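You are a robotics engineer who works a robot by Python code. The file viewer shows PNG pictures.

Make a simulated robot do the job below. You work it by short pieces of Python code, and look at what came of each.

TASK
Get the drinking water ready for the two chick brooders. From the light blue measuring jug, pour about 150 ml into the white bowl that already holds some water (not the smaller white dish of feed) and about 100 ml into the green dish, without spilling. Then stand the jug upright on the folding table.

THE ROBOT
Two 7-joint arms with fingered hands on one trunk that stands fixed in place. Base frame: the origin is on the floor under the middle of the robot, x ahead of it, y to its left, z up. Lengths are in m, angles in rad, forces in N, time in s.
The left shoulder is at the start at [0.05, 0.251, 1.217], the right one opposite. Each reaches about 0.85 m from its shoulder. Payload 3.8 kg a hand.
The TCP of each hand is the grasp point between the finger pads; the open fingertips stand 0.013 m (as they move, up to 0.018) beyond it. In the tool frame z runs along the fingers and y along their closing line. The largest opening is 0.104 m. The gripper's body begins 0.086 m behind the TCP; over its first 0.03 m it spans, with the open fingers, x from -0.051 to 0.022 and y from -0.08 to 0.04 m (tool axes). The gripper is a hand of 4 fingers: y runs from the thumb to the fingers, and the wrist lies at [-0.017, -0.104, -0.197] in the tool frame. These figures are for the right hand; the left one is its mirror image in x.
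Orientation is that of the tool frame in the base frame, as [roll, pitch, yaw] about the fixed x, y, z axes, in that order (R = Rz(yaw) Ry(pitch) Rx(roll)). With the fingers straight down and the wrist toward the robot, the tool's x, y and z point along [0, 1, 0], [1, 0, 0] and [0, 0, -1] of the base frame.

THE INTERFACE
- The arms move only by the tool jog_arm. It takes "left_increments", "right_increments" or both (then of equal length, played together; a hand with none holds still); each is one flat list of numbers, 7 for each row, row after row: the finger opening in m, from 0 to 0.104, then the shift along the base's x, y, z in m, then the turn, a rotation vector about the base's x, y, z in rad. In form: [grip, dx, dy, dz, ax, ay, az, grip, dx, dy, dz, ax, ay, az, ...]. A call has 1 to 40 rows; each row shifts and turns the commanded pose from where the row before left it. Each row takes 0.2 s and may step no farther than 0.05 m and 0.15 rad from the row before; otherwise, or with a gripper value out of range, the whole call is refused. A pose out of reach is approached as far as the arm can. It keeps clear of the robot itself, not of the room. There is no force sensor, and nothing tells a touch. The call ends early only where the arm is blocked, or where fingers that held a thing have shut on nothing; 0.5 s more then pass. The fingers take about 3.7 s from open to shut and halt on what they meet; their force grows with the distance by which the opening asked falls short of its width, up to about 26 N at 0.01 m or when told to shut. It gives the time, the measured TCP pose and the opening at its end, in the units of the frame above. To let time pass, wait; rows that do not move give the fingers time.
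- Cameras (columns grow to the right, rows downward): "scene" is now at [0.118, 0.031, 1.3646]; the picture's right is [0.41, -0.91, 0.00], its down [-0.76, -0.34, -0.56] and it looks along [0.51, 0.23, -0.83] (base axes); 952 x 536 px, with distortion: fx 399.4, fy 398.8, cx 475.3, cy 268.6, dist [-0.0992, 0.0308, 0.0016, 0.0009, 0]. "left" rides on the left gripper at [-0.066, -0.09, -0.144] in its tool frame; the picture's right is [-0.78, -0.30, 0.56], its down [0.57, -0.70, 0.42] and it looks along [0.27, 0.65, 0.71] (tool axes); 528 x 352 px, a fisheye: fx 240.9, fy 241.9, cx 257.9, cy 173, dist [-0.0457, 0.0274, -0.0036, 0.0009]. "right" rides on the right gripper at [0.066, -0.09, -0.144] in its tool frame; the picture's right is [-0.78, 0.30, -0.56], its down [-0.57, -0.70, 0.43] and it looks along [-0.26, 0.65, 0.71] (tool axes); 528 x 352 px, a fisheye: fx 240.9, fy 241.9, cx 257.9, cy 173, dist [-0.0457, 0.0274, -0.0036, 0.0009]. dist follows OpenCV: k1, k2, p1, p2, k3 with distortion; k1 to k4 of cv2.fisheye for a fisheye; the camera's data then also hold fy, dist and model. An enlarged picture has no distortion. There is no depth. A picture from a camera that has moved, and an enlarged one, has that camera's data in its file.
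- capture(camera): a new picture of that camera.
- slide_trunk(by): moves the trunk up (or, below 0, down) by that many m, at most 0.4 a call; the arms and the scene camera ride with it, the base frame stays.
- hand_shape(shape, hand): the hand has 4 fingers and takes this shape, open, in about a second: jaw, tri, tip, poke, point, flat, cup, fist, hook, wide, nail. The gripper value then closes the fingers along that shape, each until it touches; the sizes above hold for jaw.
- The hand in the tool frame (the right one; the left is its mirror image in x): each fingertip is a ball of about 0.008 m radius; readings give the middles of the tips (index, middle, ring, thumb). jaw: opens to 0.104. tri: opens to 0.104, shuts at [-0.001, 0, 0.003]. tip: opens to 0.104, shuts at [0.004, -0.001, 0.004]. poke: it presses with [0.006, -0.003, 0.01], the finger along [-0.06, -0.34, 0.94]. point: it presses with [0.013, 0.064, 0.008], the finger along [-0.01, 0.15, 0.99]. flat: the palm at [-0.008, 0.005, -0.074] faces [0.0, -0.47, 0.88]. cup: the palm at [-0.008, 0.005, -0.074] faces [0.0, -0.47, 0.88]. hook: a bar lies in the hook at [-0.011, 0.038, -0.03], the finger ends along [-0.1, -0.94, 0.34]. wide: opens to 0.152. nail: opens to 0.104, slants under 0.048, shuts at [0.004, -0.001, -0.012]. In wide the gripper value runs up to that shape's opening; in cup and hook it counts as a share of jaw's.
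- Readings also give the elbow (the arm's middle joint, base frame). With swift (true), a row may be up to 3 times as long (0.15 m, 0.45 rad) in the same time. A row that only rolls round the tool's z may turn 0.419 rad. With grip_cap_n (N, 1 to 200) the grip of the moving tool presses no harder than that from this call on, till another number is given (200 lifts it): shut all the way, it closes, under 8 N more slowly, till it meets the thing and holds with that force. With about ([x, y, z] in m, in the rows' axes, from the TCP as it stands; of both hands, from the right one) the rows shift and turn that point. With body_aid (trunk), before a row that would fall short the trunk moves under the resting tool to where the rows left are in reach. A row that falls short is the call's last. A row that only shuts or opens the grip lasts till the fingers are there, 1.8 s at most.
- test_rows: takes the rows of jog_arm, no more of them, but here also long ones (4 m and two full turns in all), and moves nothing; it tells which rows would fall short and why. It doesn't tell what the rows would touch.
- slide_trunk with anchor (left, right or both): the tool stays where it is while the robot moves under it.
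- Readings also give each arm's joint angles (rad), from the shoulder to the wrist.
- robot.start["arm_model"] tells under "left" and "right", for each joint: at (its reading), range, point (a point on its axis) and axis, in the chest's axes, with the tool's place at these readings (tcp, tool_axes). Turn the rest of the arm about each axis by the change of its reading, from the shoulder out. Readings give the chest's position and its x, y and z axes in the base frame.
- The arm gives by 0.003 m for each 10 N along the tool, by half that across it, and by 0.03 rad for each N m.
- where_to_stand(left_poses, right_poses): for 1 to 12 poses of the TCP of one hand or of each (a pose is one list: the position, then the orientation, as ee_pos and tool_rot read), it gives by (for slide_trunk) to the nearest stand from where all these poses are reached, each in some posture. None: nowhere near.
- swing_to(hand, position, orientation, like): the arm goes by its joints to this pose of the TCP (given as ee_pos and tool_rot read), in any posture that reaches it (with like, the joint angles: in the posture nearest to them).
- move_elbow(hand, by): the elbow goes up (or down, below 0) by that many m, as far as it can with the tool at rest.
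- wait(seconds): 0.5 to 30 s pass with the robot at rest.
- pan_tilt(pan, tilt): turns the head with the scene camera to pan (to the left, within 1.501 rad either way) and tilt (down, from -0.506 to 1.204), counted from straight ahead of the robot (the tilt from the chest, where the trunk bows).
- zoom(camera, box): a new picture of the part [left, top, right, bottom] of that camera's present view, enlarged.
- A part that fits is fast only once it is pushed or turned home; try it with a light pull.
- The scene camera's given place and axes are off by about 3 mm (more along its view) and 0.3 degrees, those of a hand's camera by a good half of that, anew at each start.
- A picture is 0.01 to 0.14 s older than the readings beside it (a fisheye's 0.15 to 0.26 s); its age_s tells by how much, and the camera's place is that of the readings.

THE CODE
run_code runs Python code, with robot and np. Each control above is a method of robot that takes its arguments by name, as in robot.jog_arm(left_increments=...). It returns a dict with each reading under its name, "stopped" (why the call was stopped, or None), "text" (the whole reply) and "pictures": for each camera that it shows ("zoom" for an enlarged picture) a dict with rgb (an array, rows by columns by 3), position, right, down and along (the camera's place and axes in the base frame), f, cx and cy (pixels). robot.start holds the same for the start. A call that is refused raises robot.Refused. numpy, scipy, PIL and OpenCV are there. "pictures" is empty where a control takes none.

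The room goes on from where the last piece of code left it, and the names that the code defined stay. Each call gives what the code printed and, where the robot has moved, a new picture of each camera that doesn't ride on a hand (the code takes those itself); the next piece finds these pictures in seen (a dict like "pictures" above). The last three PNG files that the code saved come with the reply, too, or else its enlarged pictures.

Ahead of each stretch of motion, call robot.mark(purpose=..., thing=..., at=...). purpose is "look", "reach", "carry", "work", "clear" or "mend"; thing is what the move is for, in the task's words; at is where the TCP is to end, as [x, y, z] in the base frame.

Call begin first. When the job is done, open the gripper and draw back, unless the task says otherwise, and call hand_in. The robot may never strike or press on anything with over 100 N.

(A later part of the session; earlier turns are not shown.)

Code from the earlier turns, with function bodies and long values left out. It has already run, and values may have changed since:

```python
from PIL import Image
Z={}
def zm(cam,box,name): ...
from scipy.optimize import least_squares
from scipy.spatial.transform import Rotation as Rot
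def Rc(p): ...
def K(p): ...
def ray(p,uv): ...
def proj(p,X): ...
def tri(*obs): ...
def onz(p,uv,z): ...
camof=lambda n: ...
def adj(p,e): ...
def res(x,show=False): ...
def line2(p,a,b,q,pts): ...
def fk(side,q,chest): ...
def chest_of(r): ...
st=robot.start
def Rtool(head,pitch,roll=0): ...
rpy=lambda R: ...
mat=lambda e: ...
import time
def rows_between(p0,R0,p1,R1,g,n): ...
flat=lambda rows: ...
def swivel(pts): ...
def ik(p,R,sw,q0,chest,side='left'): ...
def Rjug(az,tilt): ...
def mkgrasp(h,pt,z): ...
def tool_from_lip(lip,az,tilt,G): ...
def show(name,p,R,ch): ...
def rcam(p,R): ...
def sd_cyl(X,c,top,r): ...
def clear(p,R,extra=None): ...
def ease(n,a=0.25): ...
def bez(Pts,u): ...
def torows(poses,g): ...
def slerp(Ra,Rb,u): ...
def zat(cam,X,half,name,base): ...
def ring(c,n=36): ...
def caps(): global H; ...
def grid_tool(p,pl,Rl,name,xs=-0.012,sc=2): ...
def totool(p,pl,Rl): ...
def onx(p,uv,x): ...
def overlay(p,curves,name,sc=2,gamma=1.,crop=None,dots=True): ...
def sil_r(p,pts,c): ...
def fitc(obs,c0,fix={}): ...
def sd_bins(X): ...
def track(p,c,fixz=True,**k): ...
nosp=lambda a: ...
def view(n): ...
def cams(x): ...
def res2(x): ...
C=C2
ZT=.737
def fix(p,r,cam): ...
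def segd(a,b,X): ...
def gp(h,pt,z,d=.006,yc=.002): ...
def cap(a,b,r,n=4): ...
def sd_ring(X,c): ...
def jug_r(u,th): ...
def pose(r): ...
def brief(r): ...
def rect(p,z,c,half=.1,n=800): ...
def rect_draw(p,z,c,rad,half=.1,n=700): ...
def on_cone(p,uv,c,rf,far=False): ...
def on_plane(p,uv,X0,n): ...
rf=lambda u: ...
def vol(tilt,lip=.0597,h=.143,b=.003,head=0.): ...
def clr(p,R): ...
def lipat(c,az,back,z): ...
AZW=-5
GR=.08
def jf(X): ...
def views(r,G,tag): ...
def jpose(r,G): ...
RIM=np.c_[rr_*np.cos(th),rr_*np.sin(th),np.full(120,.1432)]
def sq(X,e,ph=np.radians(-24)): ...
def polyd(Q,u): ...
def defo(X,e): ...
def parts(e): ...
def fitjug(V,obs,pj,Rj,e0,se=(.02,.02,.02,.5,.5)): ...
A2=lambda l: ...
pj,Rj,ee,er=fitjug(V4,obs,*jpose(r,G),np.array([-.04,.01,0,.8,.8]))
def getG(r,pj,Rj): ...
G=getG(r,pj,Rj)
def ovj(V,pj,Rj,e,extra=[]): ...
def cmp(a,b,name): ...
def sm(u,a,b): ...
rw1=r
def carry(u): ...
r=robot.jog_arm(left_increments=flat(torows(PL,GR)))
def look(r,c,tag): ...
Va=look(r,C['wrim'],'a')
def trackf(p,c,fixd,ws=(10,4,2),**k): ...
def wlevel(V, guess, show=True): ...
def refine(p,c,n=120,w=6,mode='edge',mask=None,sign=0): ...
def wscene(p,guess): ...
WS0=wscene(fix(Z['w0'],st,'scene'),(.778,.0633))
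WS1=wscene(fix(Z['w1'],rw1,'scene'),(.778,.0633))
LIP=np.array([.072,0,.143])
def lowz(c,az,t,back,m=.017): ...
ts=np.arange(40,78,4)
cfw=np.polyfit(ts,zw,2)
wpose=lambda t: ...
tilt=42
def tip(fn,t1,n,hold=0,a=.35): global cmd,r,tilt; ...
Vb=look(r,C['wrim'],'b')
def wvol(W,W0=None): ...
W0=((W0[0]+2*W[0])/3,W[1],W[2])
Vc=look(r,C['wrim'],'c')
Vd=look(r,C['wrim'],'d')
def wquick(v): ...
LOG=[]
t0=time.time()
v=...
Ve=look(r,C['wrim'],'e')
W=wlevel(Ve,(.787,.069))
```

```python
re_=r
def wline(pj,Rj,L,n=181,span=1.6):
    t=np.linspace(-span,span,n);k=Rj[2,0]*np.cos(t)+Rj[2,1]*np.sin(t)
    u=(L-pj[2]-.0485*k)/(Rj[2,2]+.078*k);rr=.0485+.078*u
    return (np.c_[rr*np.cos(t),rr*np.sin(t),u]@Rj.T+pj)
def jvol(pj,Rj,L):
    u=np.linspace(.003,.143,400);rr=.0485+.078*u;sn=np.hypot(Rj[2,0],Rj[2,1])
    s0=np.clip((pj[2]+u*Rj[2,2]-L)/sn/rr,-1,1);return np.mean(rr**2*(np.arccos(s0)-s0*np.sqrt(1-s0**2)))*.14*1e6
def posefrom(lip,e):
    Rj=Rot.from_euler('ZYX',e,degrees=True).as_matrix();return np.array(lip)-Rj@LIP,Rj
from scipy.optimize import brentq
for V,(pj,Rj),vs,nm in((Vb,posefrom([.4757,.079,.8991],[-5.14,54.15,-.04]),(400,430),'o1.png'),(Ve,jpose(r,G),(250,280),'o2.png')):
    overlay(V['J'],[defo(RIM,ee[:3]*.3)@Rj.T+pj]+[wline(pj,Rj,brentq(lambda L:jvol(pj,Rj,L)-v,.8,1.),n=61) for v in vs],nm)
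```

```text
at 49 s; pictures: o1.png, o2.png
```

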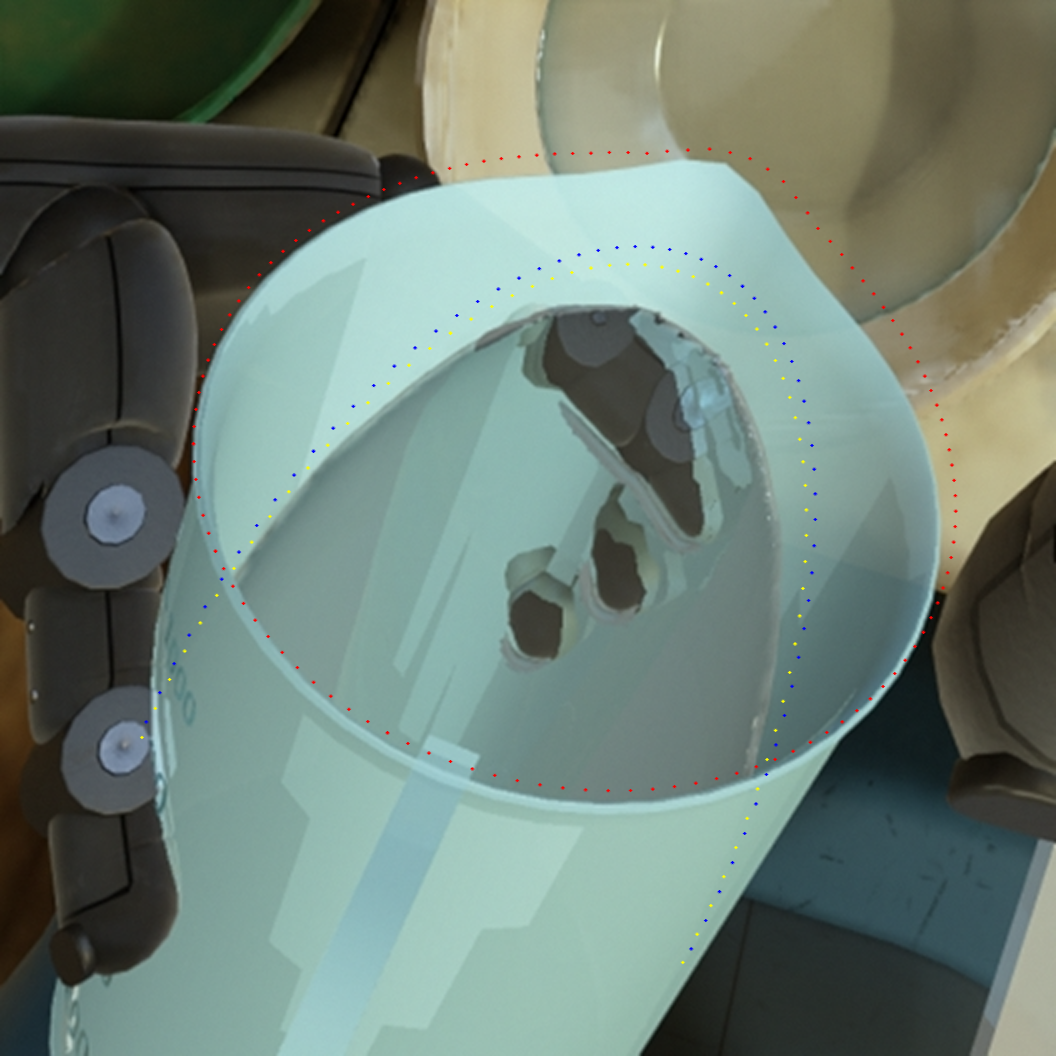

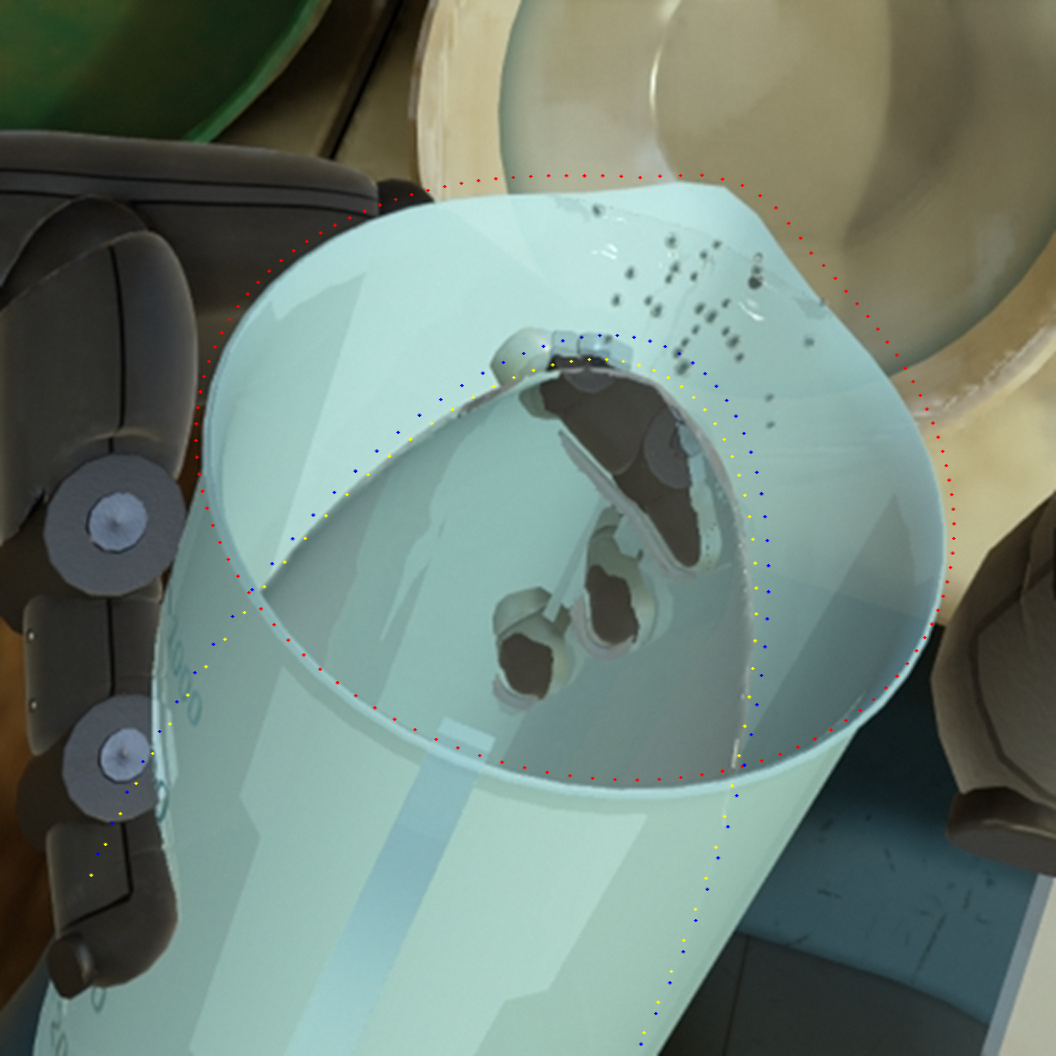

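```python
prof=np.polyfit([.04218,.04094,.03429],[.0647,.0654,.0693],1)
def lev_con(p,rim,d0):
    cw,e3,u3=trackf(p,[*rim[:2],rim[2]-d0,np.polyval(prof,d0)],{0:rim[0],1:rim[1]},mode='red',sign=1,mask=lambda a:a<10 or a>275,ws=(12,3))
    f=lambda d:(np.linalg.norm(onz(p,u3,rim[2]-d[0])[:,:2]-rim[:2],axis=1)-np.polyval(prof,d[0]))/.0002
    d=least_squares(f,[d0],loss='soft_l1').x[0];return d,wvol((C['wrim'][2]-d,np.polyval(prof,d)))
for p,rim,cw in LOG:print(lev_con(p,rim,.036))
for V in(Va,Vb,Vc,Vd,Ve):
    rim,e2,u2=trackf(V['L'],[.498,.0797,.825,.083],{3:.083},mode='rb',sign=1,mask=lambda a:a<75 or a>270,ws=(6,3,2));print(lev_con(V['L'],rim,.036 if V is Ve else .043))
Image.fromarray(np.vstack([np.hstack([l[0]['rgb'] for l in LOG[:3]]),np.hstack([l[0]['rgb'] for l in LOG[3:]])])).save('seq.png')
```

```text
(np.float64(0.03791038866046856), np.float64(82.82126953226283))
(np.float64(0.03587138106311885), np.float64(112.55183409164715))
(np.float64(0.03577539522721903), np.float64(113.97730881023003))
(np.float64(0.03501794738121718), np.float64(125.308505076296))
(np.float64(0.03465296264092701), np.float64(130.8209860413625))
(np.float64(0.03446707929869239), np.float64(133.64159166534196))
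(np.float64(0.04419453367544216), np.float64(-2.3526989839837915))
(np.float64(0.0443230585329189), np.float64(-3.9955160864864743))
(np.float64(0.042151823381955195), np.float64(24.284323588241968))
(np.float64(0.040963019633947495), np.float64(40.24744009279808))
(np.float64(0.03431309614743605), np.float64(135.98487602733252))
at 49 s; pictures: seq.png
```

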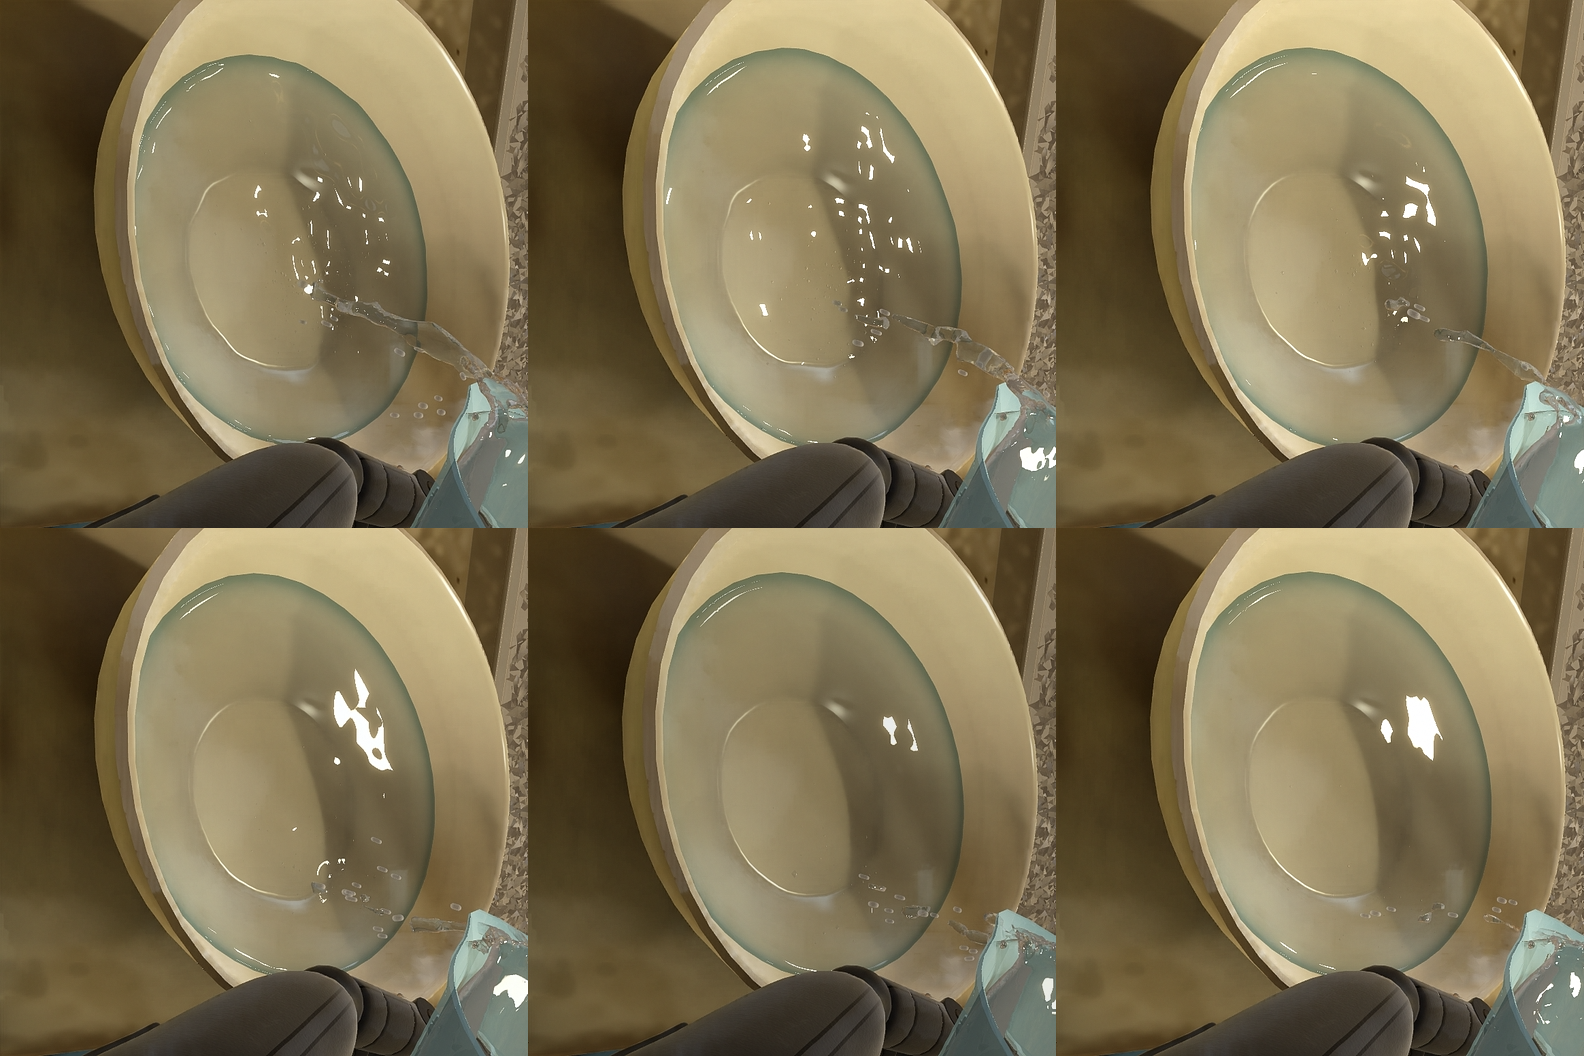

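```python
def wq(d0):
    p=fix(robot.zoom(camera='left',box=[117,0,266,154])['pictures']['zoom'],r,'left')
    rim,e2,u2=trackf(p,[.497,.0802,.8255,.083],{3:.083},mode='rb',sign=1,mask=lambda a:a<75 or a>270,ws=(6,2))
    d,v=lev_con(p,rim,d0);print(rim,d,v);LOG.append((p,rim,d));return v
LOG=[]
robot.mark(purpose='work',thing='pour about 150 ml into the white bowl',at=[float(v) for v in wpose(66)[0]])
tip(wpose,66.2,10,hold=1,a=.5)
for i in range(4):
    if wq(.034)>=146:break
tip(wpose,58,5,a=.3)
Vf=look(r,C['wrim'],'f')
W=wlevel(Vf,(.788,.070));print(wvol(W));overlay(Vf['J'],[],'J.png');print(r['left_fingertips'])
```

```text
10 rows; max step 0.0009 0.0248
51.7 None lip [0.477  0.0809 0.8848] [-5.6417 66.0373 -0.5744] 0.0985 [0.2415, 0.5122, 1.0014]
[0.4971 0.0804 0.8267 0.083 ] 0.03414248192653388 138.58838526010794
[0.497  0.0805 0.8266 0.083 ] 0.03390252080496122 142.26281843628027
[0.497  0.0805 0.8267 0.083 ] 0.03357785788665529 147.25796680123196
5 rows; max step 0.0013 0.0358
54.3 None lip [0.4752 0.0805 0.8947] [-5.0578 58.062   0.0405] 0.0985 [0.2327, 0.5152, 0.9988]
Lf [118, 0, 267, 157] 528.7
Rf [162, 209, 236, 282] 1417.4
RJf [146, 246, 220, 304] 1278.8
R [0.4988 0.0798 0.788  0.07  ] 0.05 rimR [0.4987 0.0798 0.8206 0.0836] rimL [0.4993 0.0769 0.8215 0.083 ] 0.08 L [0.4993 0.0769 0.7856 0.0718] 0.02 depth below rim 0.03586
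118.81910278652926
[[-0.0124, 0.0575, 0.0028], [0.0109, 0.0539, 0.0039], [0.0338, 0.0521, 0.0009], [0.0042, -0.0601, 0.0]]
at 55 s; pictures: scene, L.png, R.png, J.png
```

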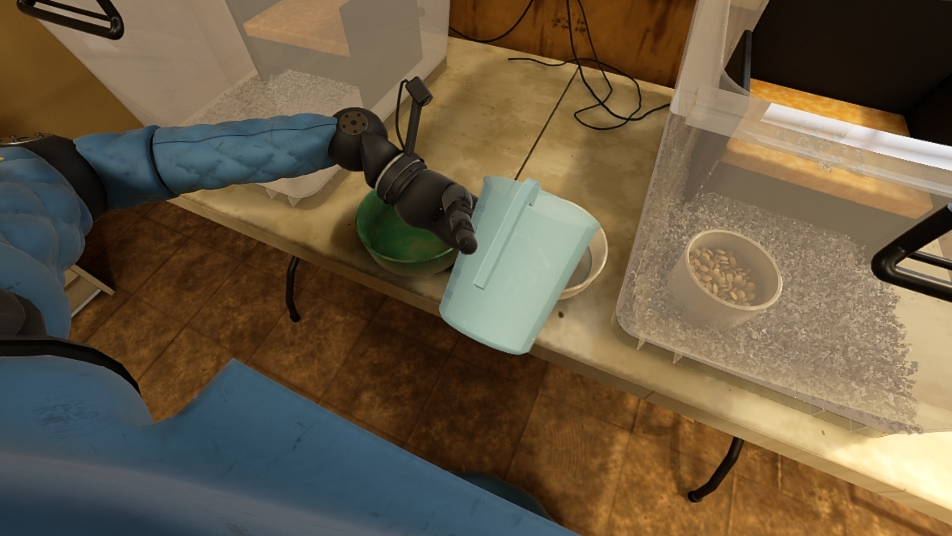

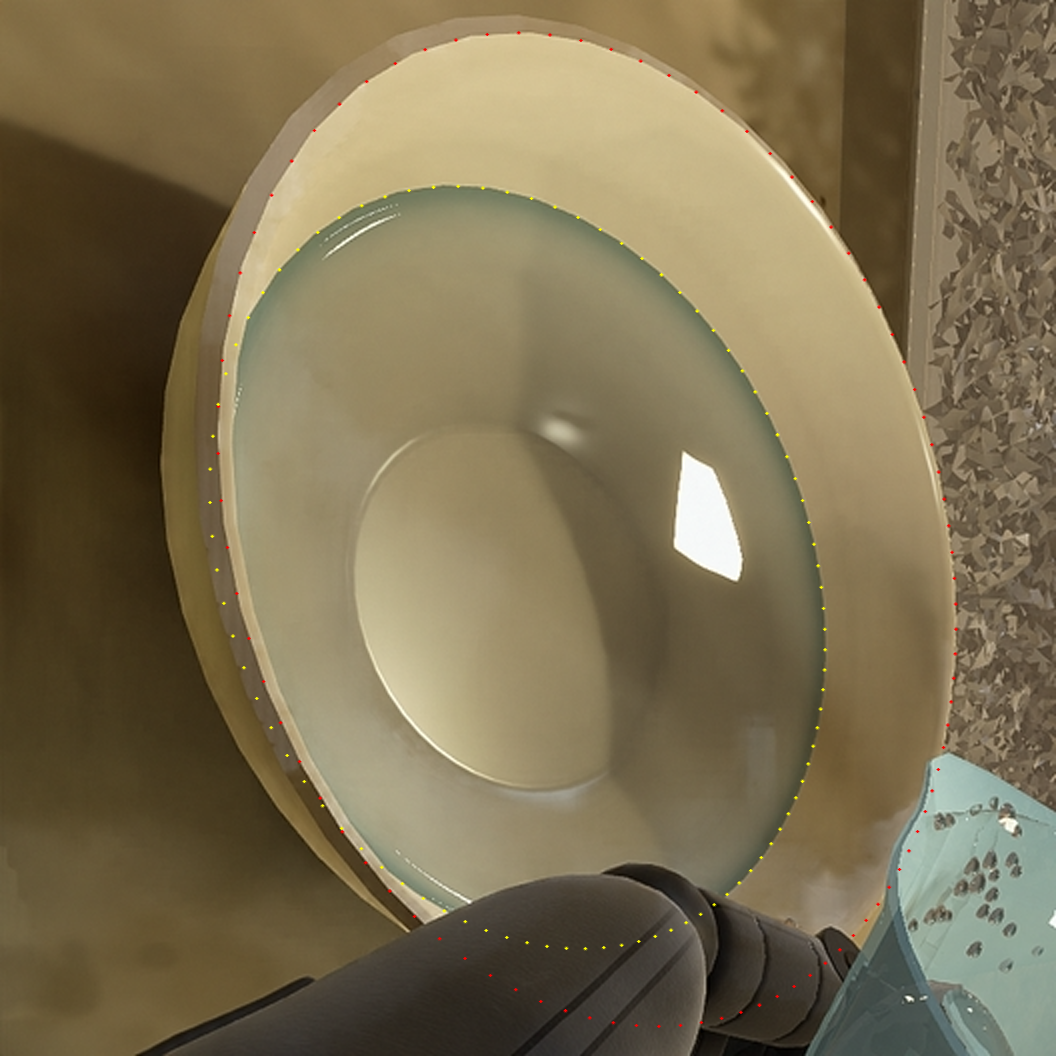

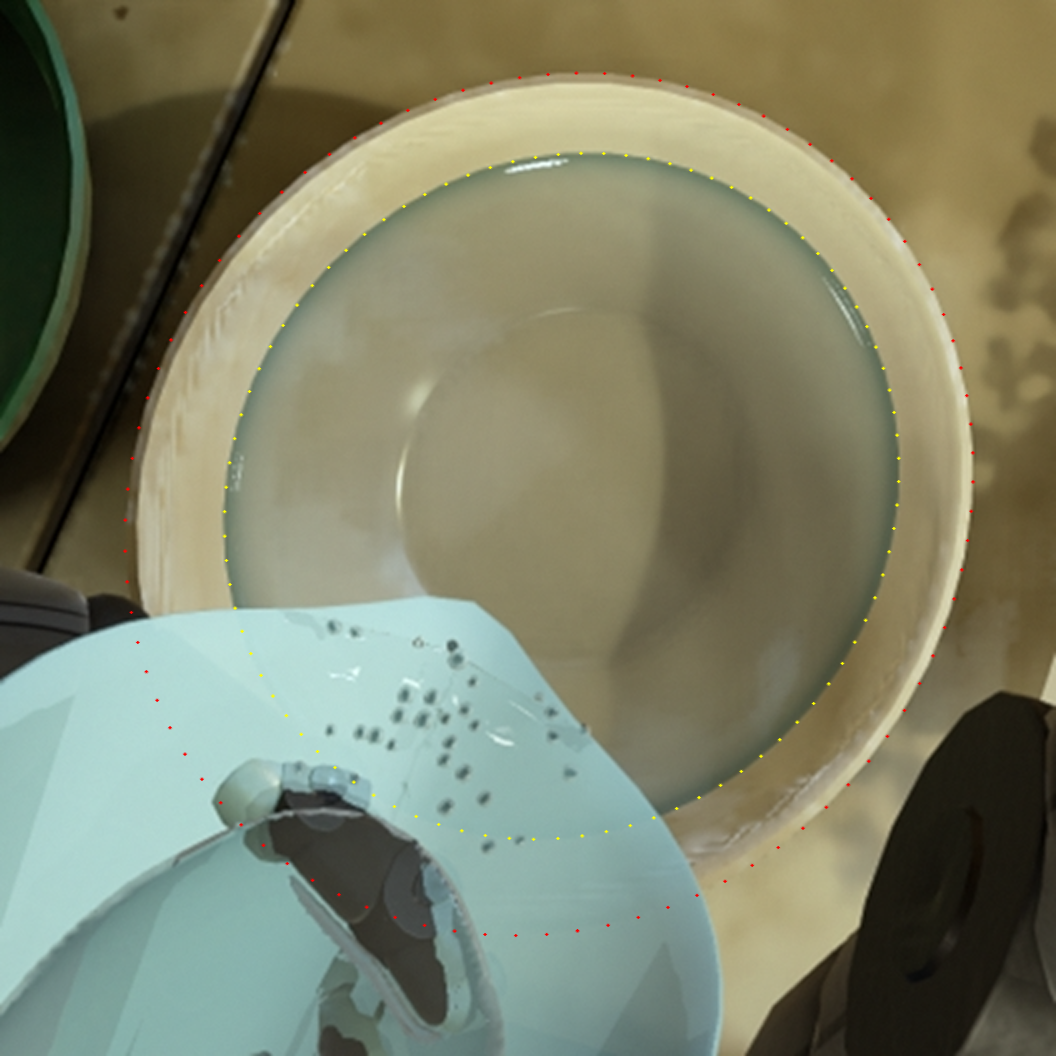

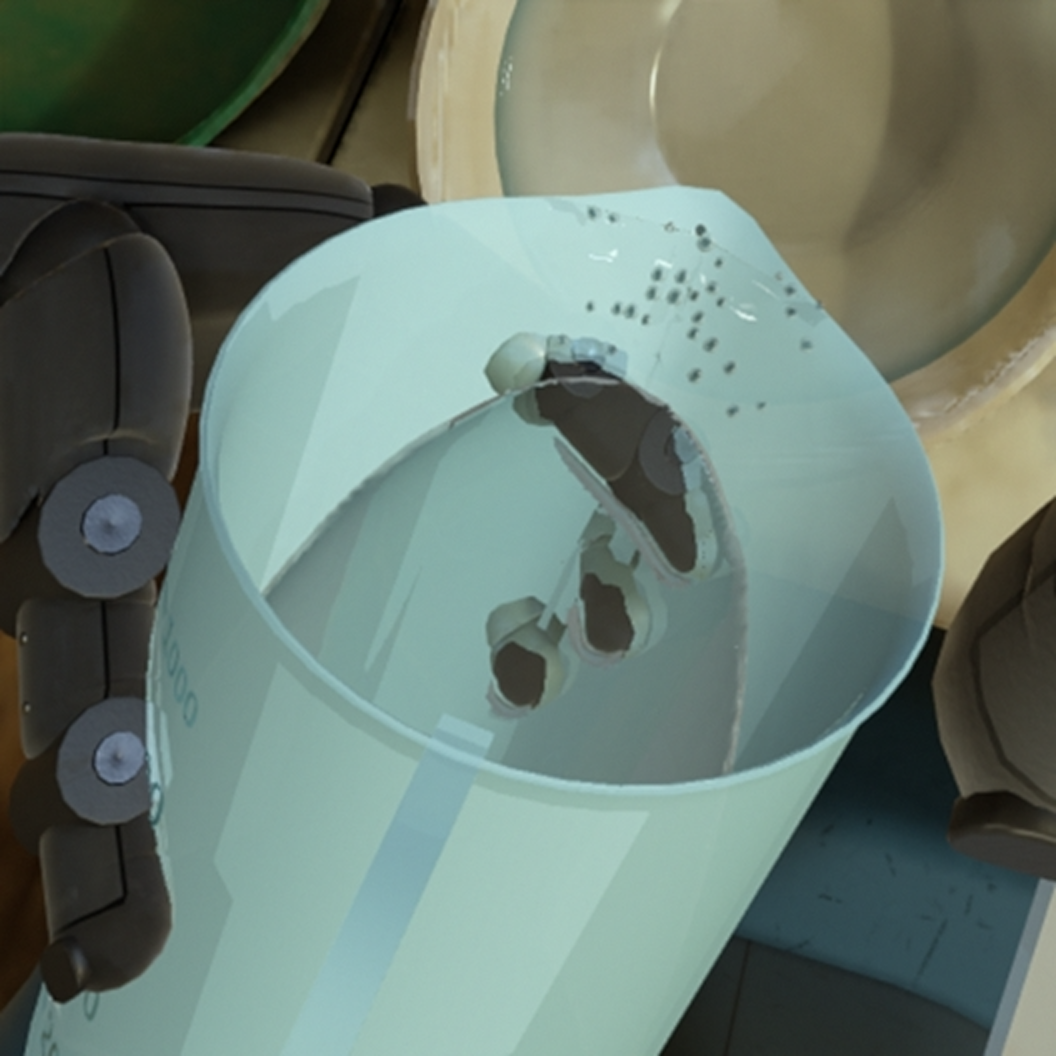

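```python
rim,e2,u2=trackf(Vf['L'],[.498,.0799,.825,.083],{3:.083},mode='rb',sign=1,mask=lambda a:a<75 or a>270,ws=(4,3,2));print(rim,e2,lev_con(Vf['L'],rim,.0335))
for az in(25,32):
  for back in(.01,.025,.04,.05):
    print(az,back,[round(lowz(C['grim'],az,t,back,.013),3) for t in(56,62,66,69,72)],clr(*tool_from_lip(lipat(C['grim'],az,back,.845),az,72,G)).round(3))
for t in np.arange(65,74,1.):print(t,round(vol(66.04)-vol(t)),round(vol(65.04)-vol(t-1)))
Pg0=fix(Z['g0'],st,'scene');PLg0=fix(Z['Lg0'],st,'left')
print(fitc([(Pg0,np.array([(262,300),(300,246),(350,205),(420,174),(500,163),(600,181),(690,240),(722,310)]))],[*C['grim'][:2],.742,.08],{0:C['grim'][0],1:C['grim'][1]}))
overlay(Pg0,[ring(C['grim'],90),ring([*C['grim'][:2],.742,.079],90)],'o1.png',sc=1,gamma=.45)
overlay(PLg0,[ring(C['grim'],90),ring([*C['grim'][:2],.742,.079],90)],'o2.png',gamma=.45)
```

```text
[0.5002 0.0781 0.822  0.083 ] 0.14721344004460513 (np.float64(0.03361468223979881), np.float64(146.69002746116155))
25 0.01 [np.float64(0.866), np.float64(0.859), np.float64(0.854), np.float64(0.85), np.float64(0.846)] [0.204 0.016 0.07  0.012 0.067]
25 0.025 [np.float64(0.865), np.float64(0.856), np.float64(0.849), np.float64(0.845), np.float64(0.843)] [0.203 0.023 0.072 0.015 0.067]
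25 0.04 [np.float64(0.858), np.float64(0.853), np.float64(0.849), np.float64(0.845), np.float64(0.842)] [0.201 0.033 0.073 0.016 0.067]
25 0.05 [np.float64(0.856), np.float64(0.849), np.float64(0.844), np.float64(0.84), np.float64(0.836)] [0.2   0.041 0.074 0.02  0.067]
32 0.01 [np.float64(0.866), np.float64(0.859), np.float64(0.854), np.float64(0.85), np.float64(0.846)] [0.185 0.025 0.059 0.012 0.067]
32 0.025 [np.float64(0.865), np.float64(0.856), np.float64(0.849), np.float64(0.845), np.float64(0.843)] [0.183 0.037 0.06  0.015 0.067]
32 0.04 [np.float64(0.858), np.float64(0.853), np.float64(0.849), np.float64(0.845), np.float64(0.842)] [0.181 0.049 0.062 0.016 0.067]
32 0.05 [np.float64(0.856), np.float64(0.849), np.float64(0.844), np.float64(0.84), np.float64(0.836)] [0.18  0.058 0.063 0.02  0.067]
65.0 -20 -21
66.0 -1 -1
67.0 18 19
68.0 36 37
69.0 54 56
70.0 71 74
71.0 88 91
72.0 104 107
73.0 120 123
(array([0.4894, 0.2796, 0.743 , 0.0793]), np.float64(0.13547484676434962))
at 55 s; pictures: o1.png, o2.png
```

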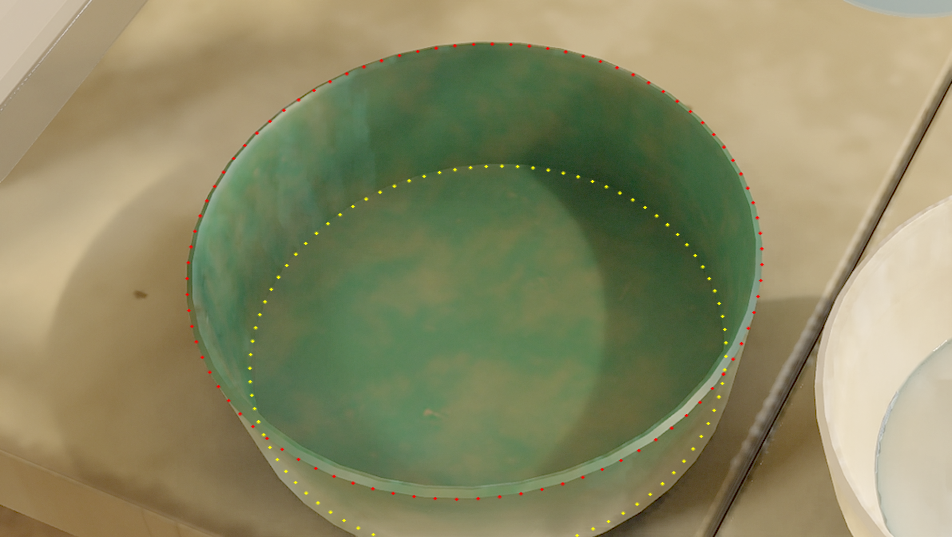

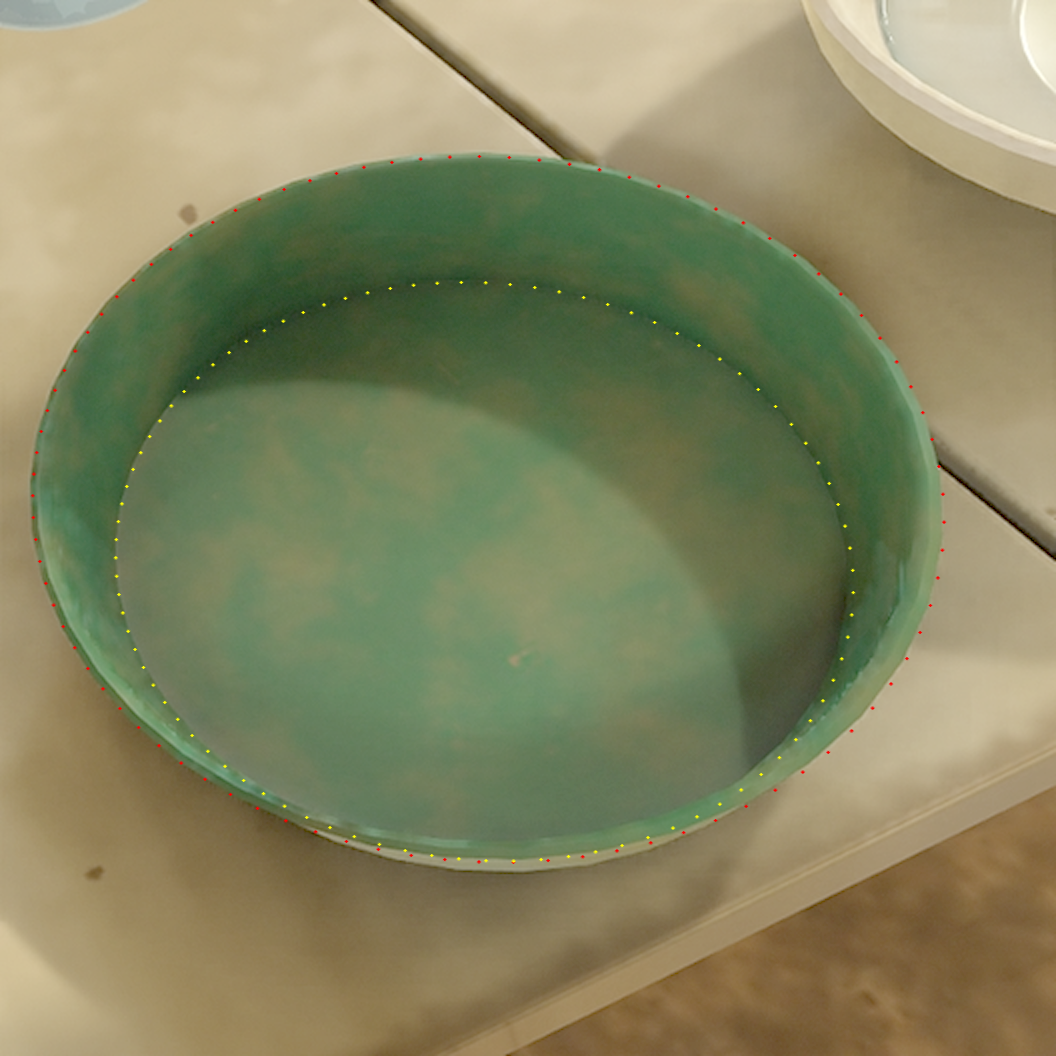

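```python
AZG=30
zg=[lowz(C['grim'],AZG,t,.026,.016) for t in ts[3:]];cfg=np.polyfit(ts[3:],zg,2);print(np.round(zg,3))
gpose=lambda t:tool_from_lip(lipat(C['grim'],AZG,.026,np.polyval(cfg,t)),AZG,t,G)
l0=lipat(C['wrim'],AZW,.024,np.polyval(cfw,58));l1=lipat(C['grim'],AZG,.026,np.polyval(cfg,58))
PL=[tool_from_lip(bez([l0,l0+[-.003,.04,.016],l1+[0,-.03,.04],l1],u),AZW+(AZG-AZW)*u,58,G) for u in ease(16,.45)]
K_=np.array([clr(*p) for p in PL]);print(K_.min(0),K_[:,2].round(3),K_[:,3].round(3))
rows=torows(PL,GR);tr=robot.test_rows(left_increments=flat(rows+torows([gpose(58),gpose(73)],GR)));print(tr['text'])
if K_.min()>.012 and 'every row' in tr['text']:
    robot.mark(purpose='carry',thing='light blue measuring jug to the green dish',at=[float(v) for v in PL[-1][0]])
    r=robot.jog_arm(left_increments=flat(rows));brief(r);cmd=PL[-1]
    Vg=look(r,C['grim'],'g');pj,Rj=jpose(r,G);print(pj+Rj@LIP,Rot.from_matrix(Rj).as_euler('ZYX',degrees=True))
    Sx=robot.capture(camera='scene')['pictures']['scene'];zat('scene',ring(C['wrim']),6,'w2',Sx)
    WS2=wscene(fix(Z['w2'],r,'scene'),(.7875,.0697));print(wvol(WS2,WS1),wvol(WS2,WS0))
    cur=[ring(C['grim'],90),ring([*C['grim'][:2],.743,.0793],90)]
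    overlay(Vg['L'],cur,'L.png',gamma=.6);overlay(Vg['R'],cur,'R.png',gamma=.6)
```

```text
[0.874 0.868 0.862 0.855 0.849 0.846 0.842]
[0.0436 0.0477 0.0178 0.0157 0.0686] [0.018 0.019 0.021 0.025 0.028 0.031 0.038 0.046 0.053 0.056 0.058 0.062 0.064 0.066 0.064 0.063 0.062] [0.065 0.065 0.066 0.066 0.067 0.067 0.066 0.063 0.058 0.051 0.045 0.038 0.031 0.025 0.02  0.017 0.016]
16 rows; max step 0.0159 0.0566
1 rows; max step 0.0093 0.2618
every row is in reach
left fingertips at the last pose, as now bent (base frame): [[0.427, 0.217, 0.847], [0.405, 0.214, 0.841], [0.383, 0.214, 0.832], [0.362, 0.245, 0.942]]
time: 59.4
left_ee_pos: [0.3848, 0.2265, 0.8885]
left_tool_rot: [-1.381, 0.661, -3.049]
left_width: 0.0985
left_shape: wide
left_fingertips: [[-0.0124, 0.0575, 0.0028], [0.0109, 0.0539, 0.0039], [0.0338, 0.0521, 0.0009], [0.0042, -0.0601, 0.0]]
left_joint angles: [-0.365, 1.042, 0.211, 2.182, 2.087, -0.813, 1.169]
left_elbow: [0.0263, 0.5318, 0.957]
left joints allow a turn about the tool's z of: [3.665, -2.443]
chest position: [0.067, 0.0014, 1.1086] 
right [0.5391, 0.0272, 1.2658]
Lg [109, 0, 266, 160] 507.9
Rg [99, 185, 167, 259] 1192.6
RJg [86, 221, 151, 266] 1127.9
[0.4679 0.2651 0.8667] [29.8977 58.1329  0.0079]
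w2 [478, 193, 613, 303] 1919.3
scene [0.5028 0.079  0.819  0.083 ] 0.06 [0.5028 0.079  0.7846 0.0683] 0.16 depth 0.03442
119.16188567588881 121.83741809818167
at 60 s; pictures: scene, S.png, L.png, R.png
```

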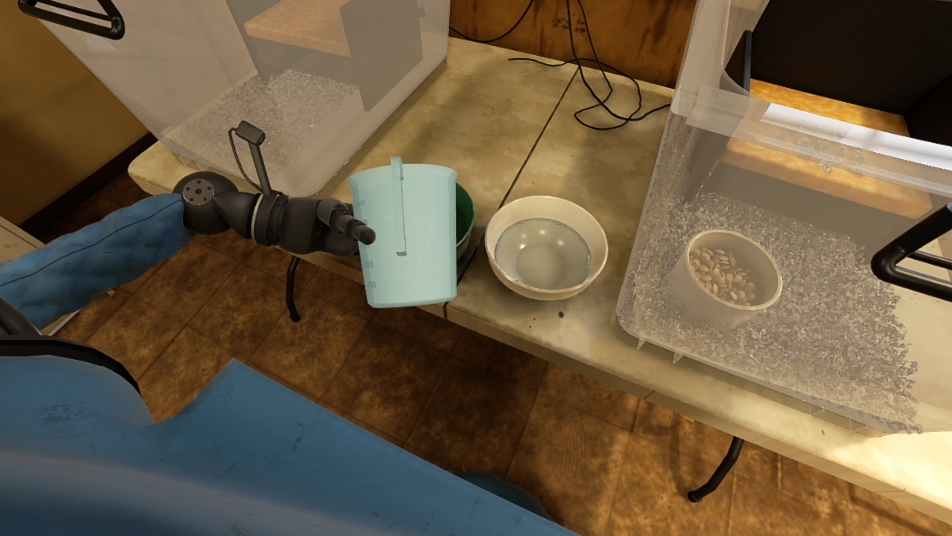

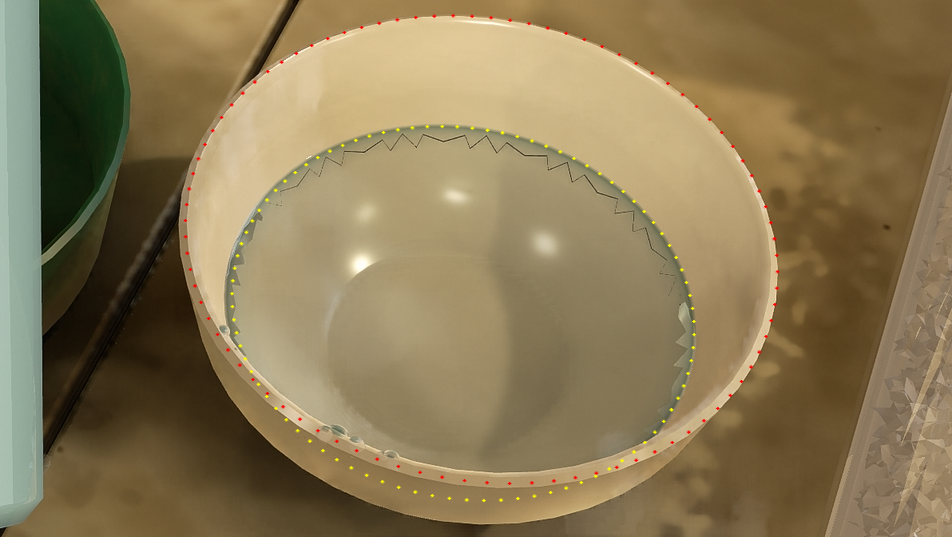

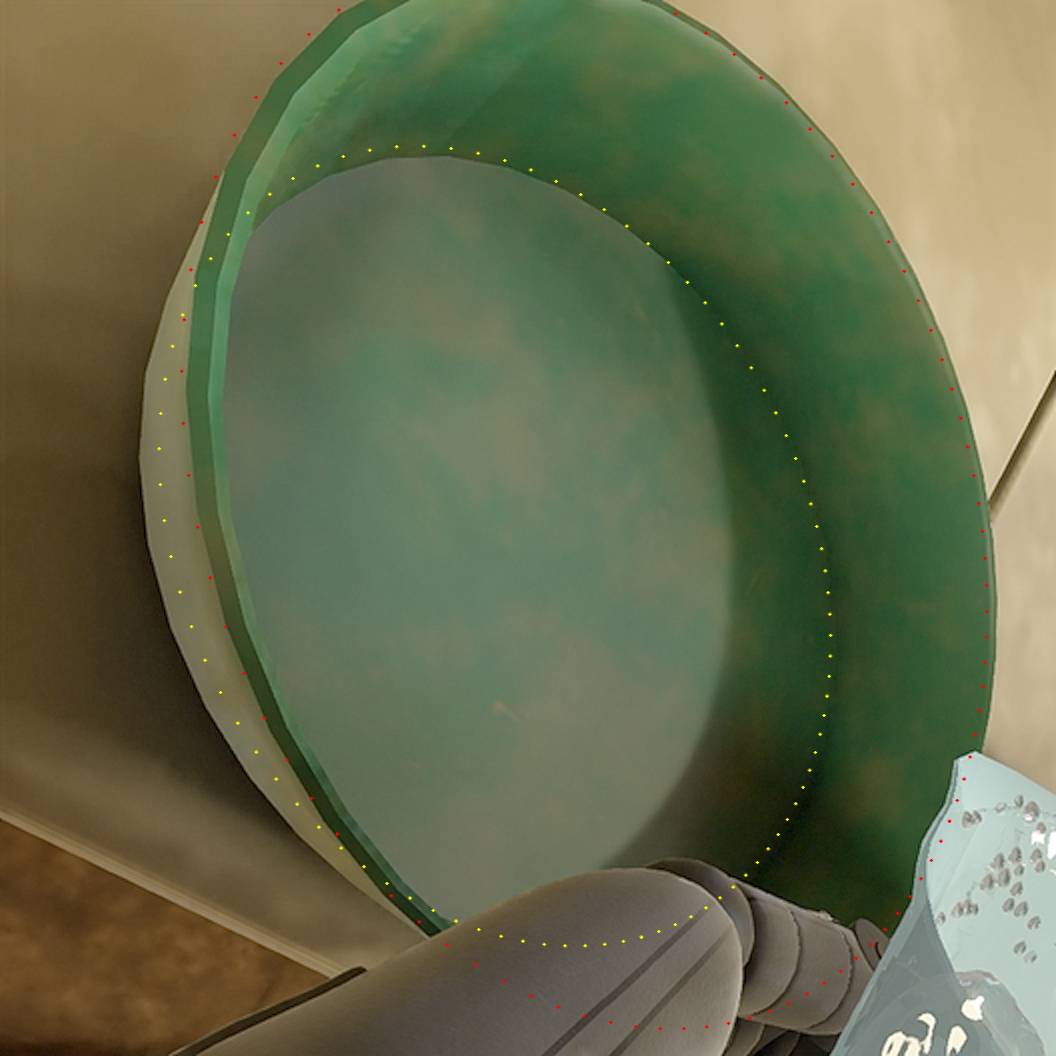

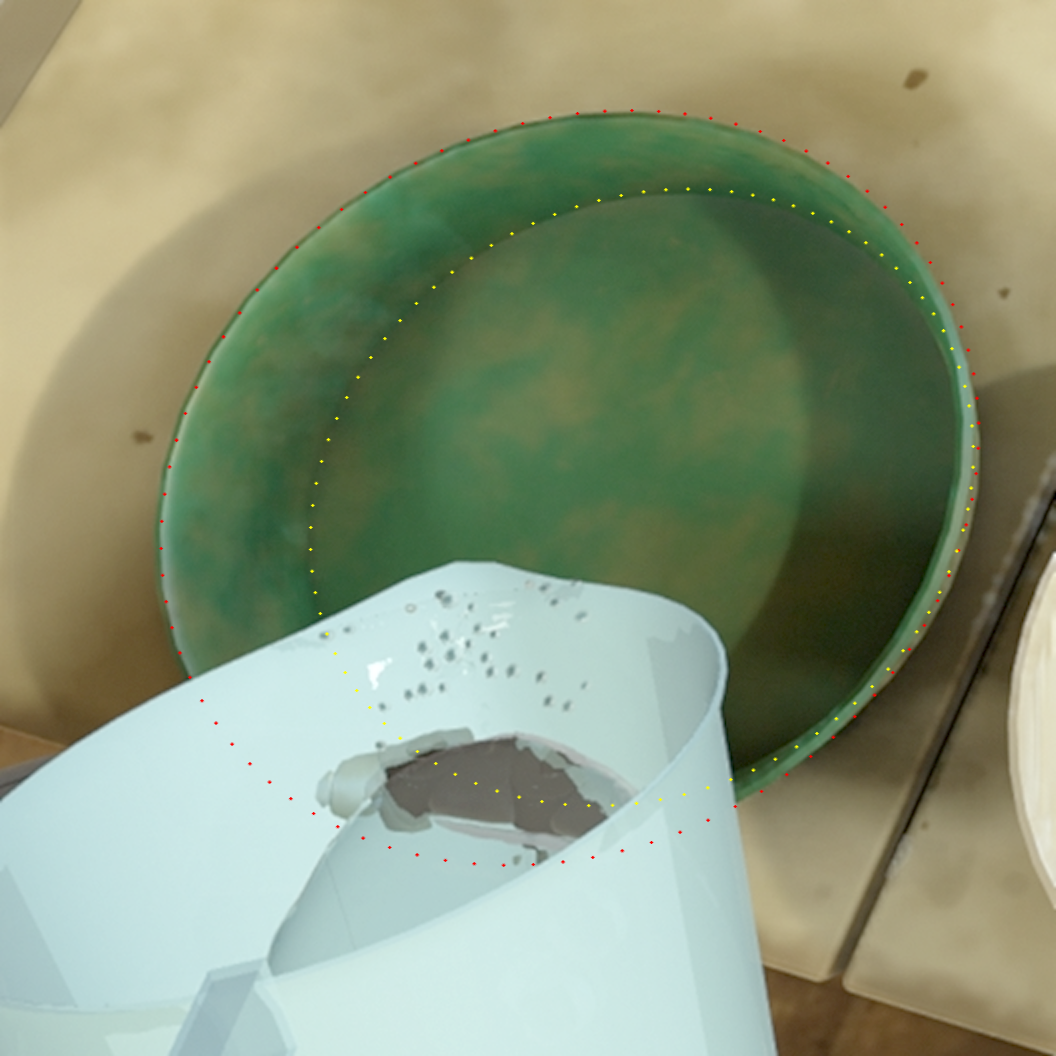

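```python
rg=r
b=robot.capture(camera='right')['pictures']['right'];Rw2=fix(zat('right',ring(C['wrim']),4,'Rw2',b),r,'right')
for p,g in((Vb['R'],(.778,.0633)),(Rw2,(.788,.07))):
    print(trackf(p,[.4988,.0798,*g],{2:g[0]},mode='red',sign=1,mask=lambda a:a<105 or a>215,ws=(5,2))[:2])
Pw0=fix(Z['w0'],st,'scene');Pw1=fix(Z['w1'],rw1,'scene');Pw2=fix(Z['w2'],r,'scene')
print(Pw1['position'],Pw2['position'],Pw1['along'],Pw2['along'])
out=[]
for p,g in((Pw1,(.778,.0633)),(Pw2,(.788,.07))):
    c,e,u=trackf(p,[.4997,.0793,*g],{3:g[1]},mode='red',sign=1,mask=lambda a:a<110 or a>255,ws=(7,3,2));print(c,e,fitc([(p,u)],c,{0:.4997,1:.0793}));out.append(c)
print(onz(Pw1,(883,229),ZT),onz(Pw2,(886,227),ZT))
A=[rect(p,.8206,C['wrim'][:2],.12,1000).mean(2) for p in(Pw1,Pw2)]
Image.fromarray(np.dstack([A[0],A[1],A[1]]).astype(np.uint8)).save('c.png')
overlay(Pw2,[ring(out[1],90)],'S.png',crop=[170,0,790,537]);overlay(Rw2,[],'R.png')
```

```text
Rw2 [162, 209, 235, 282] 1417.4
(array([0.4989, 0.0799, 0.778 , 0.0632]), np.float64(0.0945231736099103))
(array([0.4991, 0.0796, 0.788 , 0.0685]), np.float64(0.08314056133067876))
[0.1601 0.029  1.2469] [0.1578 0.0304 1.248 ] [ 0.5052  0.2291 -0.832 ] [ 0.5065  0.2282 -0.8315]
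[0.4999 0.0792 0.778  0.0633] 0.07592905048853238 (array([0.4997, 0.0793, 0.7781, 0.0634]), np.float64(0.08781928396617289))
[0.5063 0.0802 0.7788 0.07  ] 0.06158195069808081 (array([0.4997, 0.0793, 0.7876, 0.0687]), np.float64(0.055821211723539044))
[[ 0.626  -0.0368  0.737 ]] [[ 0.6261 -0.0367  0.737 ]]
at 60 s; pictures: c.png, S.png, R.png
```

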